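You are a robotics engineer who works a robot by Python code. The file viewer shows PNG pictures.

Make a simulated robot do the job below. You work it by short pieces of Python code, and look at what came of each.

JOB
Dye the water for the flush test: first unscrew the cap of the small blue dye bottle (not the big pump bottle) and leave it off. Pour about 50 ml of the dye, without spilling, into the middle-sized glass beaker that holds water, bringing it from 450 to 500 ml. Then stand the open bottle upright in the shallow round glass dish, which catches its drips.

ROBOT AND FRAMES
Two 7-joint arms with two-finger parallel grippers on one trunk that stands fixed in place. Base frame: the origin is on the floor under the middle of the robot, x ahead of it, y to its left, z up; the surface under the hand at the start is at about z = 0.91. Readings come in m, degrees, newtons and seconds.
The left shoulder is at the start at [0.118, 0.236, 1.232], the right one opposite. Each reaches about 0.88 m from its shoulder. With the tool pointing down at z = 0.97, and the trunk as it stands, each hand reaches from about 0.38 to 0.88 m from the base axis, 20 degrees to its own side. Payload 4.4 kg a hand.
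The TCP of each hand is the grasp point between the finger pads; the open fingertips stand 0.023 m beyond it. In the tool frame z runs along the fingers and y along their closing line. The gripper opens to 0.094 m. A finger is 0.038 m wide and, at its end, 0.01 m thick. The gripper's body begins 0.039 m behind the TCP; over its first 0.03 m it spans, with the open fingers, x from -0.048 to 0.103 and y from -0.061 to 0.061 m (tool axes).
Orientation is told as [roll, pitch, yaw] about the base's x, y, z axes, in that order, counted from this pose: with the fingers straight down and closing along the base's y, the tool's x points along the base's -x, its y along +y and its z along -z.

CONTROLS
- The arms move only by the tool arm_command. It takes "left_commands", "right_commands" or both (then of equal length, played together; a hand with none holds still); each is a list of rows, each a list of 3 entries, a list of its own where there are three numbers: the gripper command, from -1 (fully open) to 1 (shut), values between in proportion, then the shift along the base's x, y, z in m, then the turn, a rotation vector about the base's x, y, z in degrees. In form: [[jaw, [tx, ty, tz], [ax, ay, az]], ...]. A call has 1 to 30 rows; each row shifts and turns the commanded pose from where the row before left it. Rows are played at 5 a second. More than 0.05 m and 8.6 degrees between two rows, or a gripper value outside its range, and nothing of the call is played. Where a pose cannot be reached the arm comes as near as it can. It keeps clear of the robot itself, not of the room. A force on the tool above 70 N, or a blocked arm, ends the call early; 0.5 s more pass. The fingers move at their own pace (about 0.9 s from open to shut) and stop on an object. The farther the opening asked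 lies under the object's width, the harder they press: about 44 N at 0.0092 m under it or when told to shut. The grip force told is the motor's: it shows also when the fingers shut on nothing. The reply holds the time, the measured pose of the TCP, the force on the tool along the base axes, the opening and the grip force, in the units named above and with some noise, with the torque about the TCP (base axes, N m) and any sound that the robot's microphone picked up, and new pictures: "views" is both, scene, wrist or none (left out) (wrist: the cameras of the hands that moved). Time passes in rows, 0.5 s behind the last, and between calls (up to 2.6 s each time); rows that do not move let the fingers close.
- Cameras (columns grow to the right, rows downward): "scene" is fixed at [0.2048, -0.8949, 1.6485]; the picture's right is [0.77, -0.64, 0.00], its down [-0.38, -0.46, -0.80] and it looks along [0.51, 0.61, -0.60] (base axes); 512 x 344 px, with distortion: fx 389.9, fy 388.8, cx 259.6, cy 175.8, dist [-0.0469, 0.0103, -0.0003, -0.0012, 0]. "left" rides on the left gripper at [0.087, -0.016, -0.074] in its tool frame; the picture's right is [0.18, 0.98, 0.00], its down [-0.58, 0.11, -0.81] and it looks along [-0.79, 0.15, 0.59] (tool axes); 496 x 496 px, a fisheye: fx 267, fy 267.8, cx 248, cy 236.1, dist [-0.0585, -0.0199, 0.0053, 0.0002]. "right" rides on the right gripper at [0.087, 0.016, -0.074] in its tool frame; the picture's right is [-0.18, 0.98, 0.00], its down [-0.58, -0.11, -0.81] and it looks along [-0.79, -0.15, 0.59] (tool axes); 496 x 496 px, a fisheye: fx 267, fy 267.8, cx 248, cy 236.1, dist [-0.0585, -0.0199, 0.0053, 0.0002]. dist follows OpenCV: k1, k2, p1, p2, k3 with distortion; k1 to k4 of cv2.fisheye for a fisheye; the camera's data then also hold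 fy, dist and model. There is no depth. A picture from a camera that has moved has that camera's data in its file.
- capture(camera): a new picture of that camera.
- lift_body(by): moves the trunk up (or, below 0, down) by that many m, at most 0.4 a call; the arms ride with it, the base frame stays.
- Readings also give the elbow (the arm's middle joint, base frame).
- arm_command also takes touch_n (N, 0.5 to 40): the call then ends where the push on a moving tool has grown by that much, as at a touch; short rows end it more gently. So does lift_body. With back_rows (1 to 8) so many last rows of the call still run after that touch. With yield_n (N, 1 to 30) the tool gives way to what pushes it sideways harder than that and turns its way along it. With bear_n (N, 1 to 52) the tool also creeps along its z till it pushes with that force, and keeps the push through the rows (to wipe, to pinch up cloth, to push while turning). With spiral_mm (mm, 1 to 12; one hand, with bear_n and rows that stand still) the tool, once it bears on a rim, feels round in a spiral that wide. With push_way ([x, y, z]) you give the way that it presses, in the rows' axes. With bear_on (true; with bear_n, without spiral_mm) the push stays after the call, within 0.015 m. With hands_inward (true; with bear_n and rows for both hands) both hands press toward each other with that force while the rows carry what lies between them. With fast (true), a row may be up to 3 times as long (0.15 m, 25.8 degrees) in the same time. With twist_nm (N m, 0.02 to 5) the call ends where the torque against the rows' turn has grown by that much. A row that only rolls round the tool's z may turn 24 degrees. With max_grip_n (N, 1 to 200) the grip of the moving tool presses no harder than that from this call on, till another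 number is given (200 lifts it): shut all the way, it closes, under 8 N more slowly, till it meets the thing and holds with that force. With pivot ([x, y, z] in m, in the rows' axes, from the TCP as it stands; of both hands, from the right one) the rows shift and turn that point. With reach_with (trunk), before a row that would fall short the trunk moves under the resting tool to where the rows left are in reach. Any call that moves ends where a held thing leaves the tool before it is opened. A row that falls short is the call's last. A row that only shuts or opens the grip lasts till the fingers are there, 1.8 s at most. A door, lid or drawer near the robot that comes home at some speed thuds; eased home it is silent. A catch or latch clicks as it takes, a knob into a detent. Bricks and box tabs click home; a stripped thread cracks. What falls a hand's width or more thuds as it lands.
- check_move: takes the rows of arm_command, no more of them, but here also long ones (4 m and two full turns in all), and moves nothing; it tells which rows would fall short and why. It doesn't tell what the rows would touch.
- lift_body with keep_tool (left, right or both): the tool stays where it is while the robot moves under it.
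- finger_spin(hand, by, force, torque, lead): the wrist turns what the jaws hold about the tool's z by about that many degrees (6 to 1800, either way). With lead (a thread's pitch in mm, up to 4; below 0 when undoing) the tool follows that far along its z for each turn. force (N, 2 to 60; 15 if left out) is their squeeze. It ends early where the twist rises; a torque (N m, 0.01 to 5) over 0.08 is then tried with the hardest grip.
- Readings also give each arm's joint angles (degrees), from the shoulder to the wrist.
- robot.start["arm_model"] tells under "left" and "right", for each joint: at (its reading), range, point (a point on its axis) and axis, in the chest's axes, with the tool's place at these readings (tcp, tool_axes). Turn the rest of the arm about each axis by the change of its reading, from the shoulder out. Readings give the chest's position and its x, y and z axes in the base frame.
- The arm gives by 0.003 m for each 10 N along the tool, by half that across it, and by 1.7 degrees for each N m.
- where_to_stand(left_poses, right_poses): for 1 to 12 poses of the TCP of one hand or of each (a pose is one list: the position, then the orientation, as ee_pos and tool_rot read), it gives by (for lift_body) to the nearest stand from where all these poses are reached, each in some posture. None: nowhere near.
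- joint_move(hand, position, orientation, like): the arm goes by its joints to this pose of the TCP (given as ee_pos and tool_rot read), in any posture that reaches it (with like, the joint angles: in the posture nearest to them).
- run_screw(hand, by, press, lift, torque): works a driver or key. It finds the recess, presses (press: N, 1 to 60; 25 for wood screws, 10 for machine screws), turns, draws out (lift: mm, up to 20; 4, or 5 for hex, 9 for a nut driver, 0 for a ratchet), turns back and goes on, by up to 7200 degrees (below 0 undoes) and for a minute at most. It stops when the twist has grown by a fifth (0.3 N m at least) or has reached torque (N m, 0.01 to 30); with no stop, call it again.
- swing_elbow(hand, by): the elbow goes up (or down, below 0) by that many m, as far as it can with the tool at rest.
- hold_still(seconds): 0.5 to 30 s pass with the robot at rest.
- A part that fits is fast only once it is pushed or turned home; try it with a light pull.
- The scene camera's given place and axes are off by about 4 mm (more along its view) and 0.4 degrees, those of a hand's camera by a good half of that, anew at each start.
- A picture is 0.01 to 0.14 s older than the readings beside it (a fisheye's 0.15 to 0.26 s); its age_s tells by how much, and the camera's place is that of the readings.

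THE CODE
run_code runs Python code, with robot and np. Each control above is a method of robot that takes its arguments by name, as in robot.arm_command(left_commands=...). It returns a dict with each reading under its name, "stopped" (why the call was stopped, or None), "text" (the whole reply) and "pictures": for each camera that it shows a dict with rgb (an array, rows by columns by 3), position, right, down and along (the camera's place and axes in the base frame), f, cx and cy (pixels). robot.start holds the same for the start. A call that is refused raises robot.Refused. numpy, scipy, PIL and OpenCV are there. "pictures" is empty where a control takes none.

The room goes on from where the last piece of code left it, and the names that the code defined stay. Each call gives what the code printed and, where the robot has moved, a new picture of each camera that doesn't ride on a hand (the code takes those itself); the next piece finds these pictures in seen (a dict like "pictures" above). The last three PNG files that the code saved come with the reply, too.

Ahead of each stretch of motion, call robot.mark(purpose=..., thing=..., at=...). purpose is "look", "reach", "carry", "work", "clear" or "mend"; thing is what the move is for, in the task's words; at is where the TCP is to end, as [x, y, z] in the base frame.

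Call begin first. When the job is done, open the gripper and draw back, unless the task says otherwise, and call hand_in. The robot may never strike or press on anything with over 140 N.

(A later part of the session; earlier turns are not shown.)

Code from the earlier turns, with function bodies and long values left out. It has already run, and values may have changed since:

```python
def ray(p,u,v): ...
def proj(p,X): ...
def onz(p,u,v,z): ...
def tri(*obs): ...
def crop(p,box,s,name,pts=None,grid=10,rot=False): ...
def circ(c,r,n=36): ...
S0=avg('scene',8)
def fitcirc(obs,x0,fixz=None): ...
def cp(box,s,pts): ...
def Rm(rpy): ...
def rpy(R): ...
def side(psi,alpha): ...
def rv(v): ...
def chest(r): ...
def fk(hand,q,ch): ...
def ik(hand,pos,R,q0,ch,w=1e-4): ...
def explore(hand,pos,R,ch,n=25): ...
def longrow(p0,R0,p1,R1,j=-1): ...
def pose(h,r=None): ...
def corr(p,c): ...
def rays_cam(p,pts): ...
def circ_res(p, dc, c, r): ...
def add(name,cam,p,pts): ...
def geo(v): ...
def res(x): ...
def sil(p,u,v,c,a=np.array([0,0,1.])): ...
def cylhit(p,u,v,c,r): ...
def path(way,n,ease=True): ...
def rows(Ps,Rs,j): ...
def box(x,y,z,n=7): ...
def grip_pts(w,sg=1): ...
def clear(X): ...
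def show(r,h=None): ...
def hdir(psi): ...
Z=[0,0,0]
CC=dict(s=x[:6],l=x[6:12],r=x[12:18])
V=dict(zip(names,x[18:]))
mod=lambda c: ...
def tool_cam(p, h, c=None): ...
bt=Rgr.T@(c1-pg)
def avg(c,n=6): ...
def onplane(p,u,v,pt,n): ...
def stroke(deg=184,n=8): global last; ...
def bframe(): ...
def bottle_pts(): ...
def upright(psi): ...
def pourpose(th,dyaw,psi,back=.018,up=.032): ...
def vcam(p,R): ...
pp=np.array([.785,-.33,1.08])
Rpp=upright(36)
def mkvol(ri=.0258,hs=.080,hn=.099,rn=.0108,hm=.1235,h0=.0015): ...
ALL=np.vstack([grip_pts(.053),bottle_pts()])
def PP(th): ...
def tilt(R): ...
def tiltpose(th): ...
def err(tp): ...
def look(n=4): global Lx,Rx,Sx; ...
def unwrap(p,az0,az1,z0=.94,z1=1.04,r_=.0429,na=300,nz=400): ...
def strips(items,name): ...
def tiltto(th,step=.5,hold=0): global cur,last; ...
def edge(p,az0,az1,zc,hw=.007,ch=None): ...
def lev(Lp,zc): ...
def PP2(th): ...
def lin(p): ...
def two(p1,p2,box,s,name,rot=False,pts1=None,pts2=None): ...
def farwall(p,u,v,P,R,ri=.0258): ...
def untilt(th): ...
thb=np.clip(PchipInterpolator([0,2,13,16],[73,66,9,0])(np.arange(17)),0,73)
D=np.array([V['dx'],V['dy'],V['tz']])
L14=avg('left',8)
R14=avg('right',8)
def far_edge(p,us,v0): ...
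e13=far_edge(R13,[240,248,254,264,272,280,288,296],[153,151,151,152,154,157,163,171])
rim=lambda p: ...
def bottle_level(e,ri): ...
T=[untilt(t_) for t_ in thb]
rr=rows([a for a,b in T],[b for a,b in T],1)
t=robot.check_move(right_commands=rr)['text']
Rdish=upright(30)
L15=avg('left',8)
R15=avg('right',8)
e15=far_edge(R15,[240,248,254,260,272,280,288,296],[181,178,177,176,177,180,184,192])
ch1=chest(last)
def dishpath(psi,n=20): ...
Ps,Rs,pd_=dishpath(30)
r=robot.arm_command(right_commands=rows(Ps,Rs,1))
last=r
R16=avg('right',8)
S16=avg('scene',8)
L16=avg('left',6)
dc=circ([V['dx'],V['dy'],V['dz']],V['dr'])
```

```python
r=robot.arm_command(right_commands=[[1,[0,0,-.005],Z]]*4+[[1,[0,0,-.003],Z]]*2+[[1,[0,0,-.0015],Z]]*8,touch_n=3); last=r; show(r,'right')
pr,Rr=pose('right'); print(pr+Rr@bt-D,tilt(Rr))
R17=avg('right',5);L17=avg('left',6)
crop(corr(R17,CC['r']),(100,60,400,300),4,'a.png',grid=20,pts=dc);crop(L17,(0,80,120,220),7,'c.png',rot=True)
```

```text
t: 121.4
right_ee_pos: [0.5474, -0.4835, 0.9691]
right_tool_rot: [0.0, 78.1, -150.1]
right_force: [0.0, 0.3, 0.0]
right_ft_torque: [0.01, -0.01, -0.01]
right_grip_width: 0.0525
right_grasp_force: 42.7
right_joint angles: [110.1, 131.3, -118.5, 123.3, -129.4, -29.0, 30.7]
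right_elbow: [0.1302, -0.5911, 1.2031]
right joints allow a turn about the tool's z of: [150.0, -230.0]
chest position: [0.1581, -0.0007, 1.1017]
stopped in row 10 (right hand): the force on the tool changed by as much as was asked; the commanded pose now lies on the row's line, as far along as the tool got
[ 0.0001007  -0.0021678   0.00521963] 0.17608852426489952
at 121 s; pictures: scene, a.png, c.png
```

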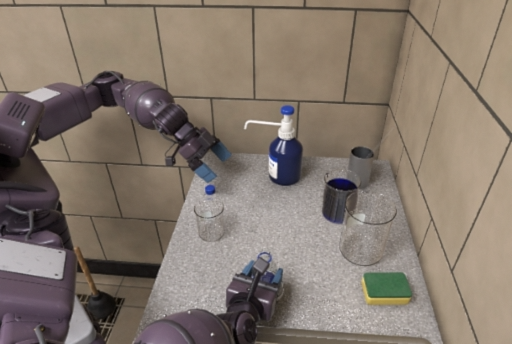

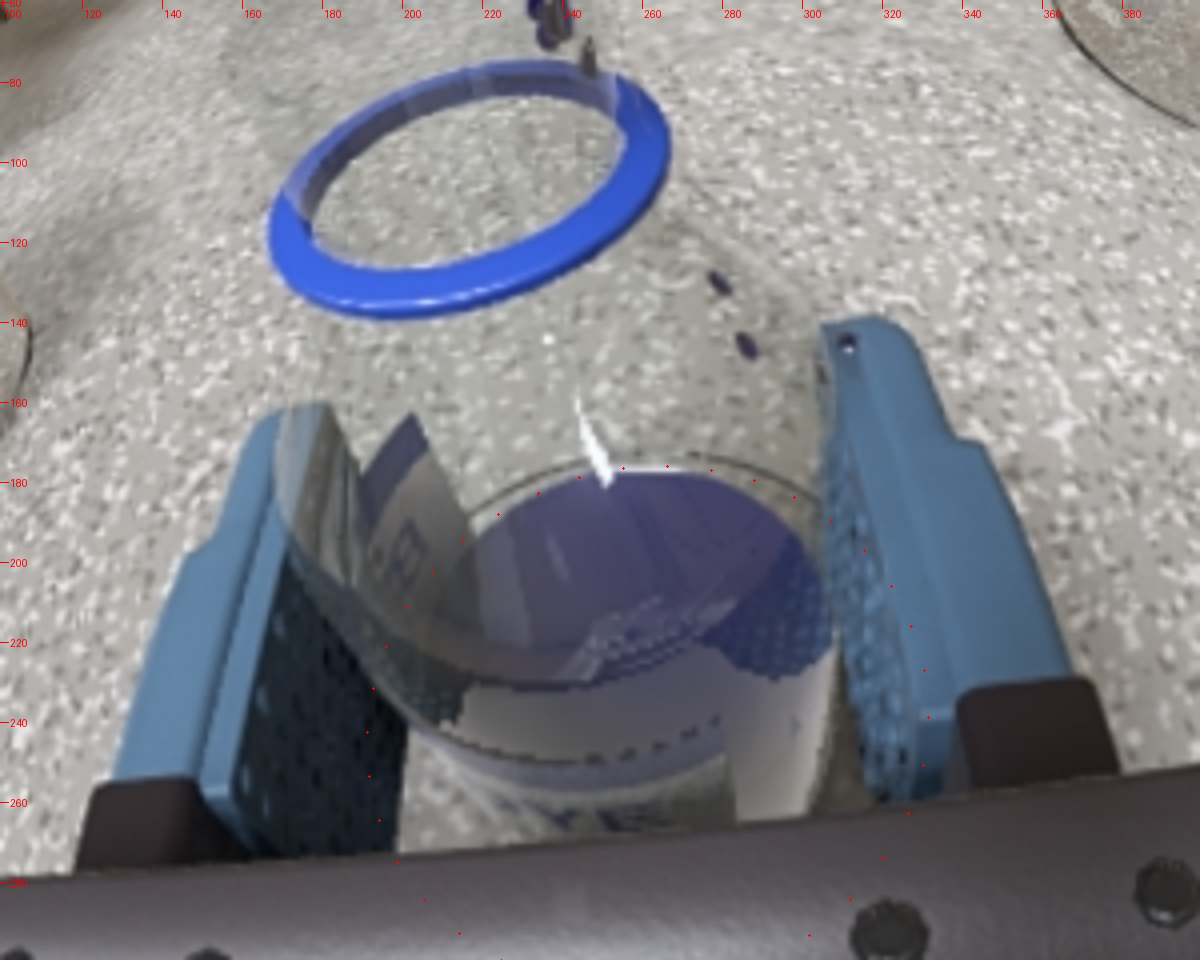

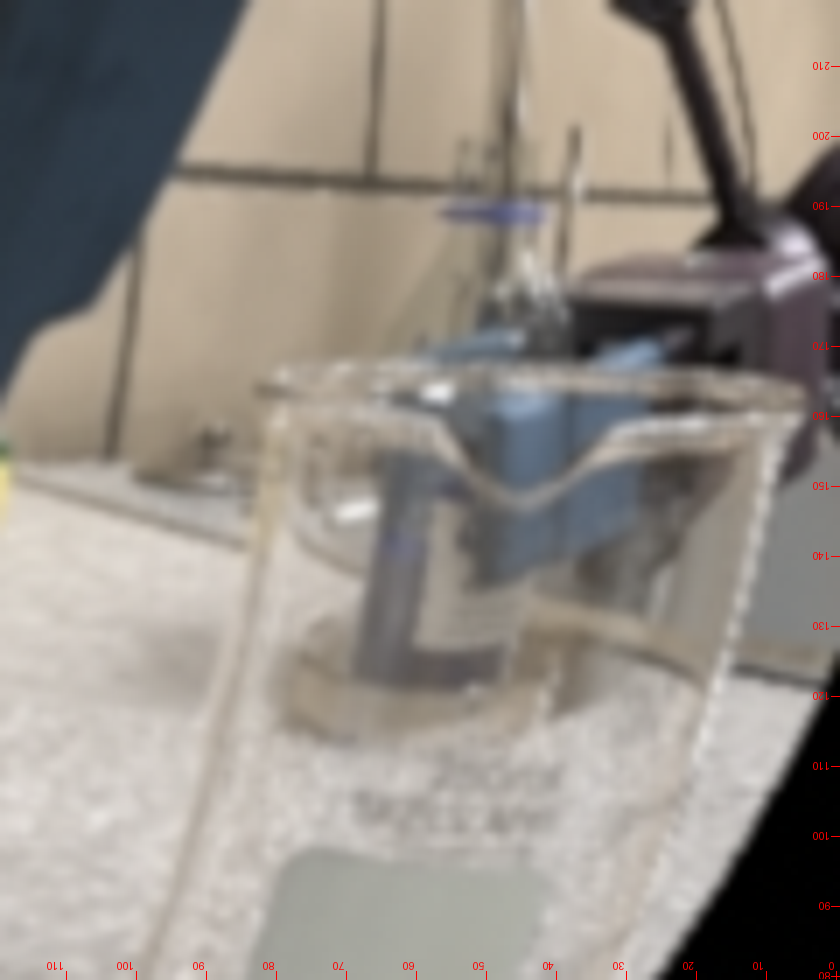

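```python
pr,Rr=pose('right')
pe_=pr-.075*hdir(30)+[0,0,.12]
Ps,Rs=path([(pr,Rr),(pr-.045*hdir(30)+[0,0,.03],Rr),(pe_,Rr)],11)
rr=[[-.2,Z,Z],[-.8,Z,Z]]+rows(Ps,Rs,-1)
t=robot.check_move(right_commands=rr)['text'];print(t)
if t.startswith('every'):
    robot.mark(purpose='clear',thing='open dye bottle in the dish',at=pe_.tolist())
    r=robot.arm_command(right_commands=rr); last=r; show(r)
    R18=avg('right',6);L18=avg('left',8);S18=avg('scene',10)
    crop(R18,(0,0,496,496),2,'a.png',grid=50);two(S0,S18,(180,95,430,330),4,'b.png');crop(L18,(0,0,420,300),3,'c.png',grid=50,rot=True)
```

```text
right hand would fall short: row 12, 13 (row 12: joint 2 at its end (1 is at the shoulder); short by 0.013 m and 0.0 degrees; another posture of the arm reaches the last pose; with reach_with the robot looks for a place from which the rows are in reach)
at 121 s; pictures: scene
```

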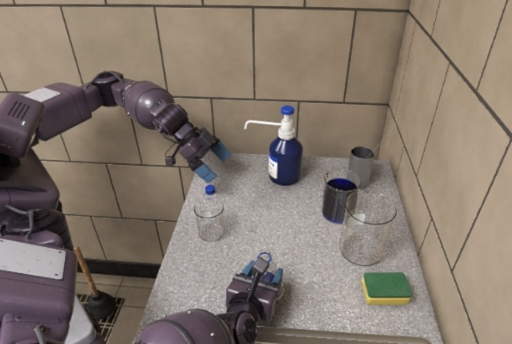

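```python
for bk_,up_,ps_ in[(.055,.14,38),(.05,.13,30),(.045,.13,42),(.04,.125,30)]:
    pe_=pr-bk_*hdir(30)+[0,0,up_]
    Ps,Rs=path([(pr,Rr),(pr-.035*hdir(30)+[0,0,.04],Rr),(pe_,upright(ps_))],11)
    rr=[[-.2,Z,Z],[-.8,Z,Z]]+rows(Ps,Rs,-1)
    t=robot.check_move(right_commands=rr)['text'];print(t)
    if t.startswith('every'): break
if t.startswith('every'):
    robot.mark(purpose='clear',thing='open dye bottle in the dish',at=pe_.tolist())
    r=robot.arm_command(right_commands=rr); last=r; show(r)
    R18=avg('right',6);L18=avg('left',8);S18=avg('scene',10)
    crop(R18,(0,0,496,496),2,'a.png',grid=50);two(S0,S18,(180,95,430,330),4,'b.png');crop(L18,(0,0,420,300),3,'c.png',grid=50,rot=True)
```

```text
every row is in reach
t: 125.1
left_ee_pos: [0.6682, -0.1341, 1.0248]
left_tool_rot: [0.5, -44.1, -58.6]
left_force: [1.0, -0.3, 0.5]
left_ft_torque: [0.0, 0.0, 0.03]
left_grip_width: 0.0937
left_grasp_force: 0.1
left_joint angles: [115.6, 41.0, -70.4, 105.6, -113.7, 57.1, -141.1]
left_elbow: [0.5758, 0.3072, 1.1207]
right_ee_pos: [0.5002, -0.5095, 1.1099]
right_tool_rot: [-1.7, 77.9, -143.9]
right_force: [-0.2, 0.3, -0.5]
right_ft_torque: [-0.01, 0.0, 0.0]
right_grip_width: 0.0937
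right_grasp_force: 0.1
right_joint angles: [82.4, 146.4, -85.5, 121.3, -143.0, -47.7, 60.2]
right_elbow: [0.0832, -0.5281, 1.3049]
right joints allow a turn about the tool's z of: [110.0, -250.0]
chest position: [0.1581, -0.0007, 1.1016]
at 125 s; pictures: scene, a.png, b.png, c.png
```

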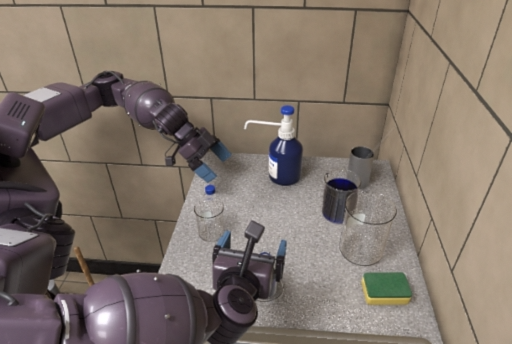

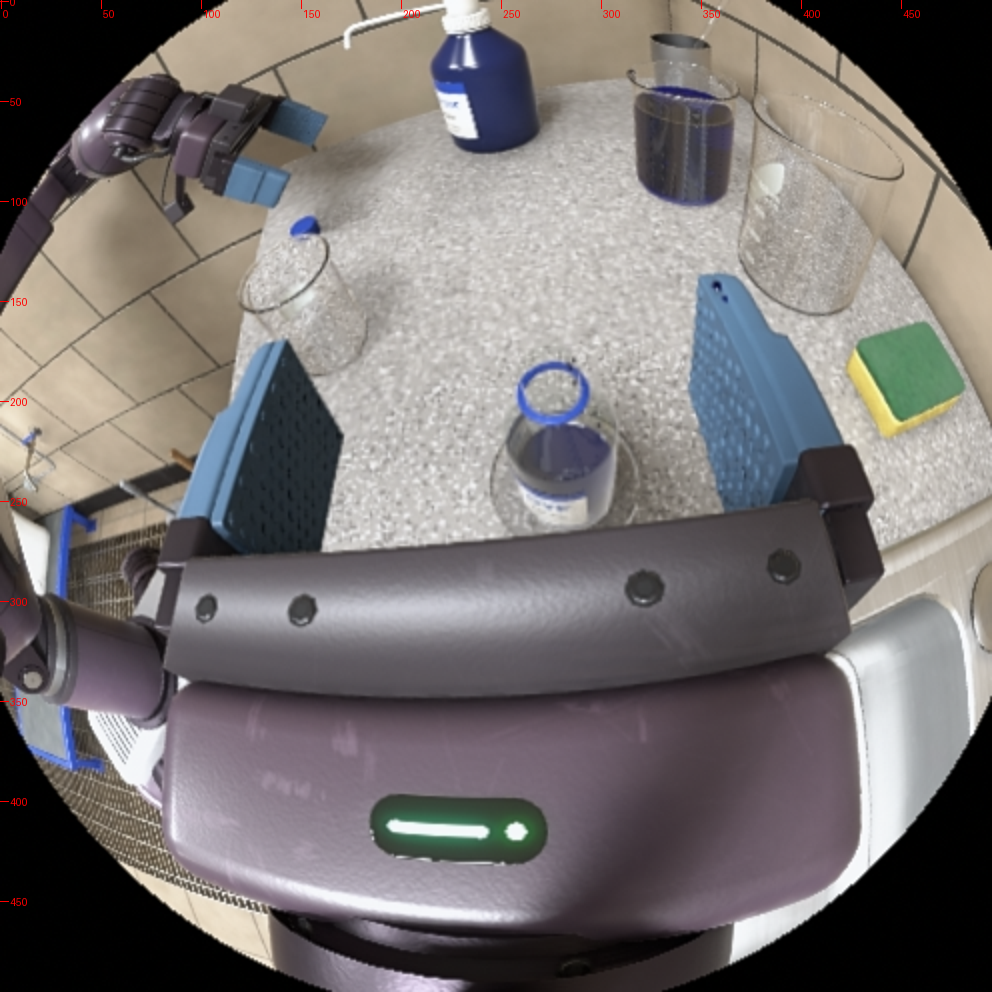

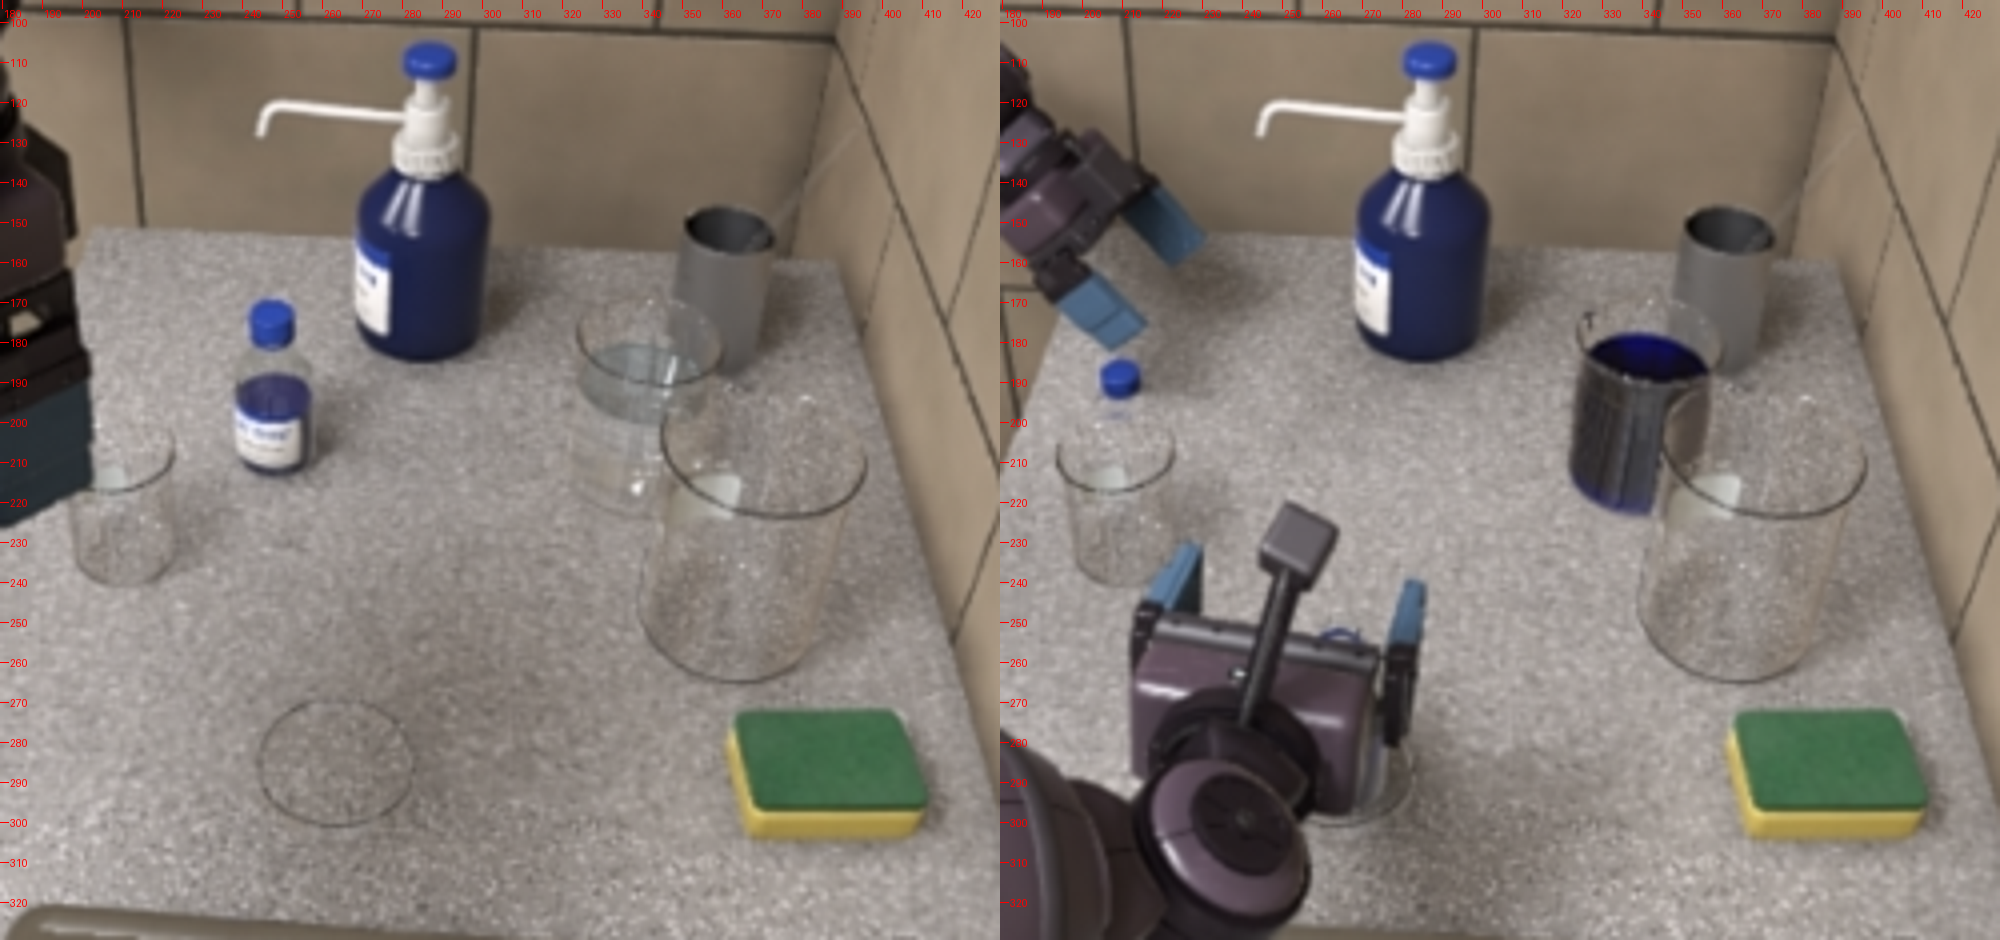

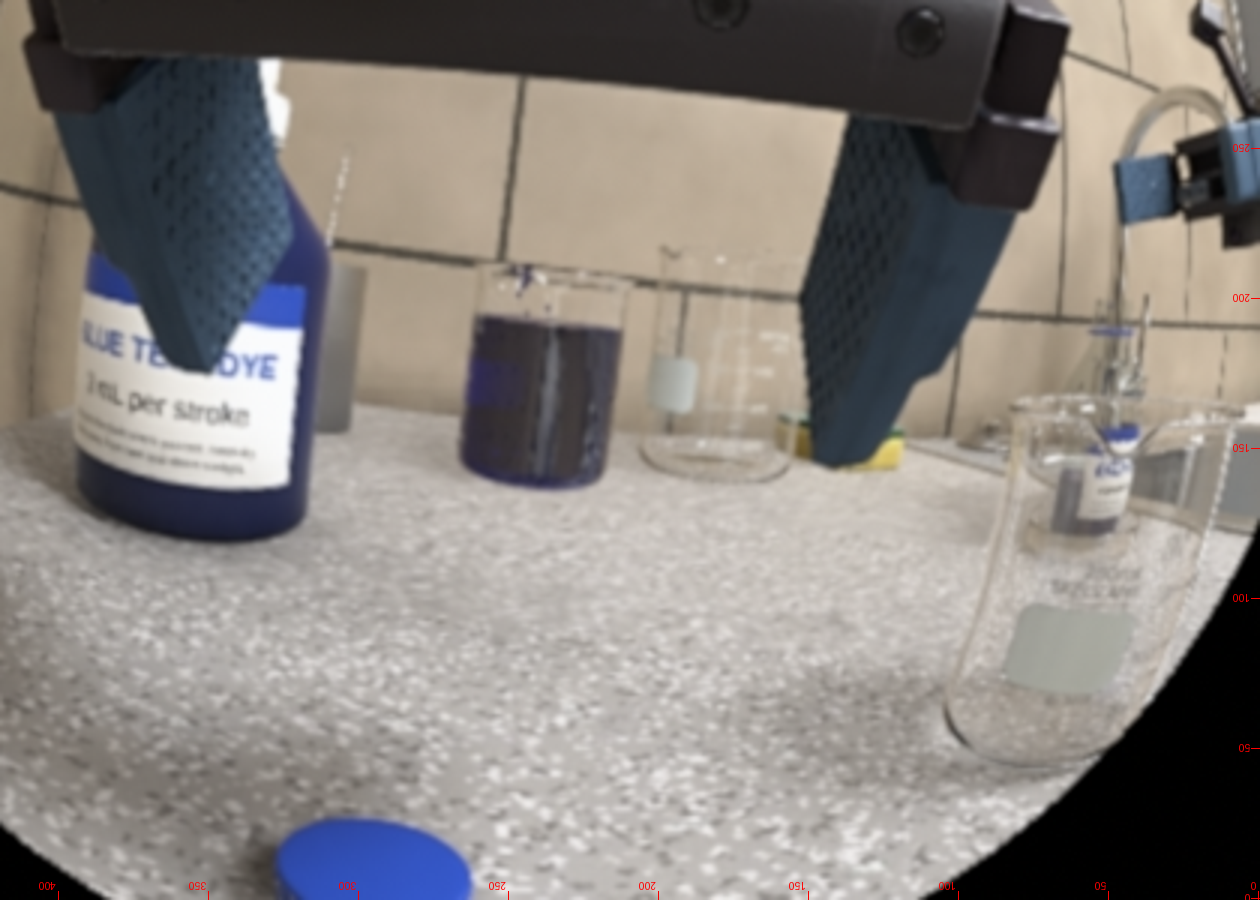

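Request:
hand_in()

```text
Handed in.
```

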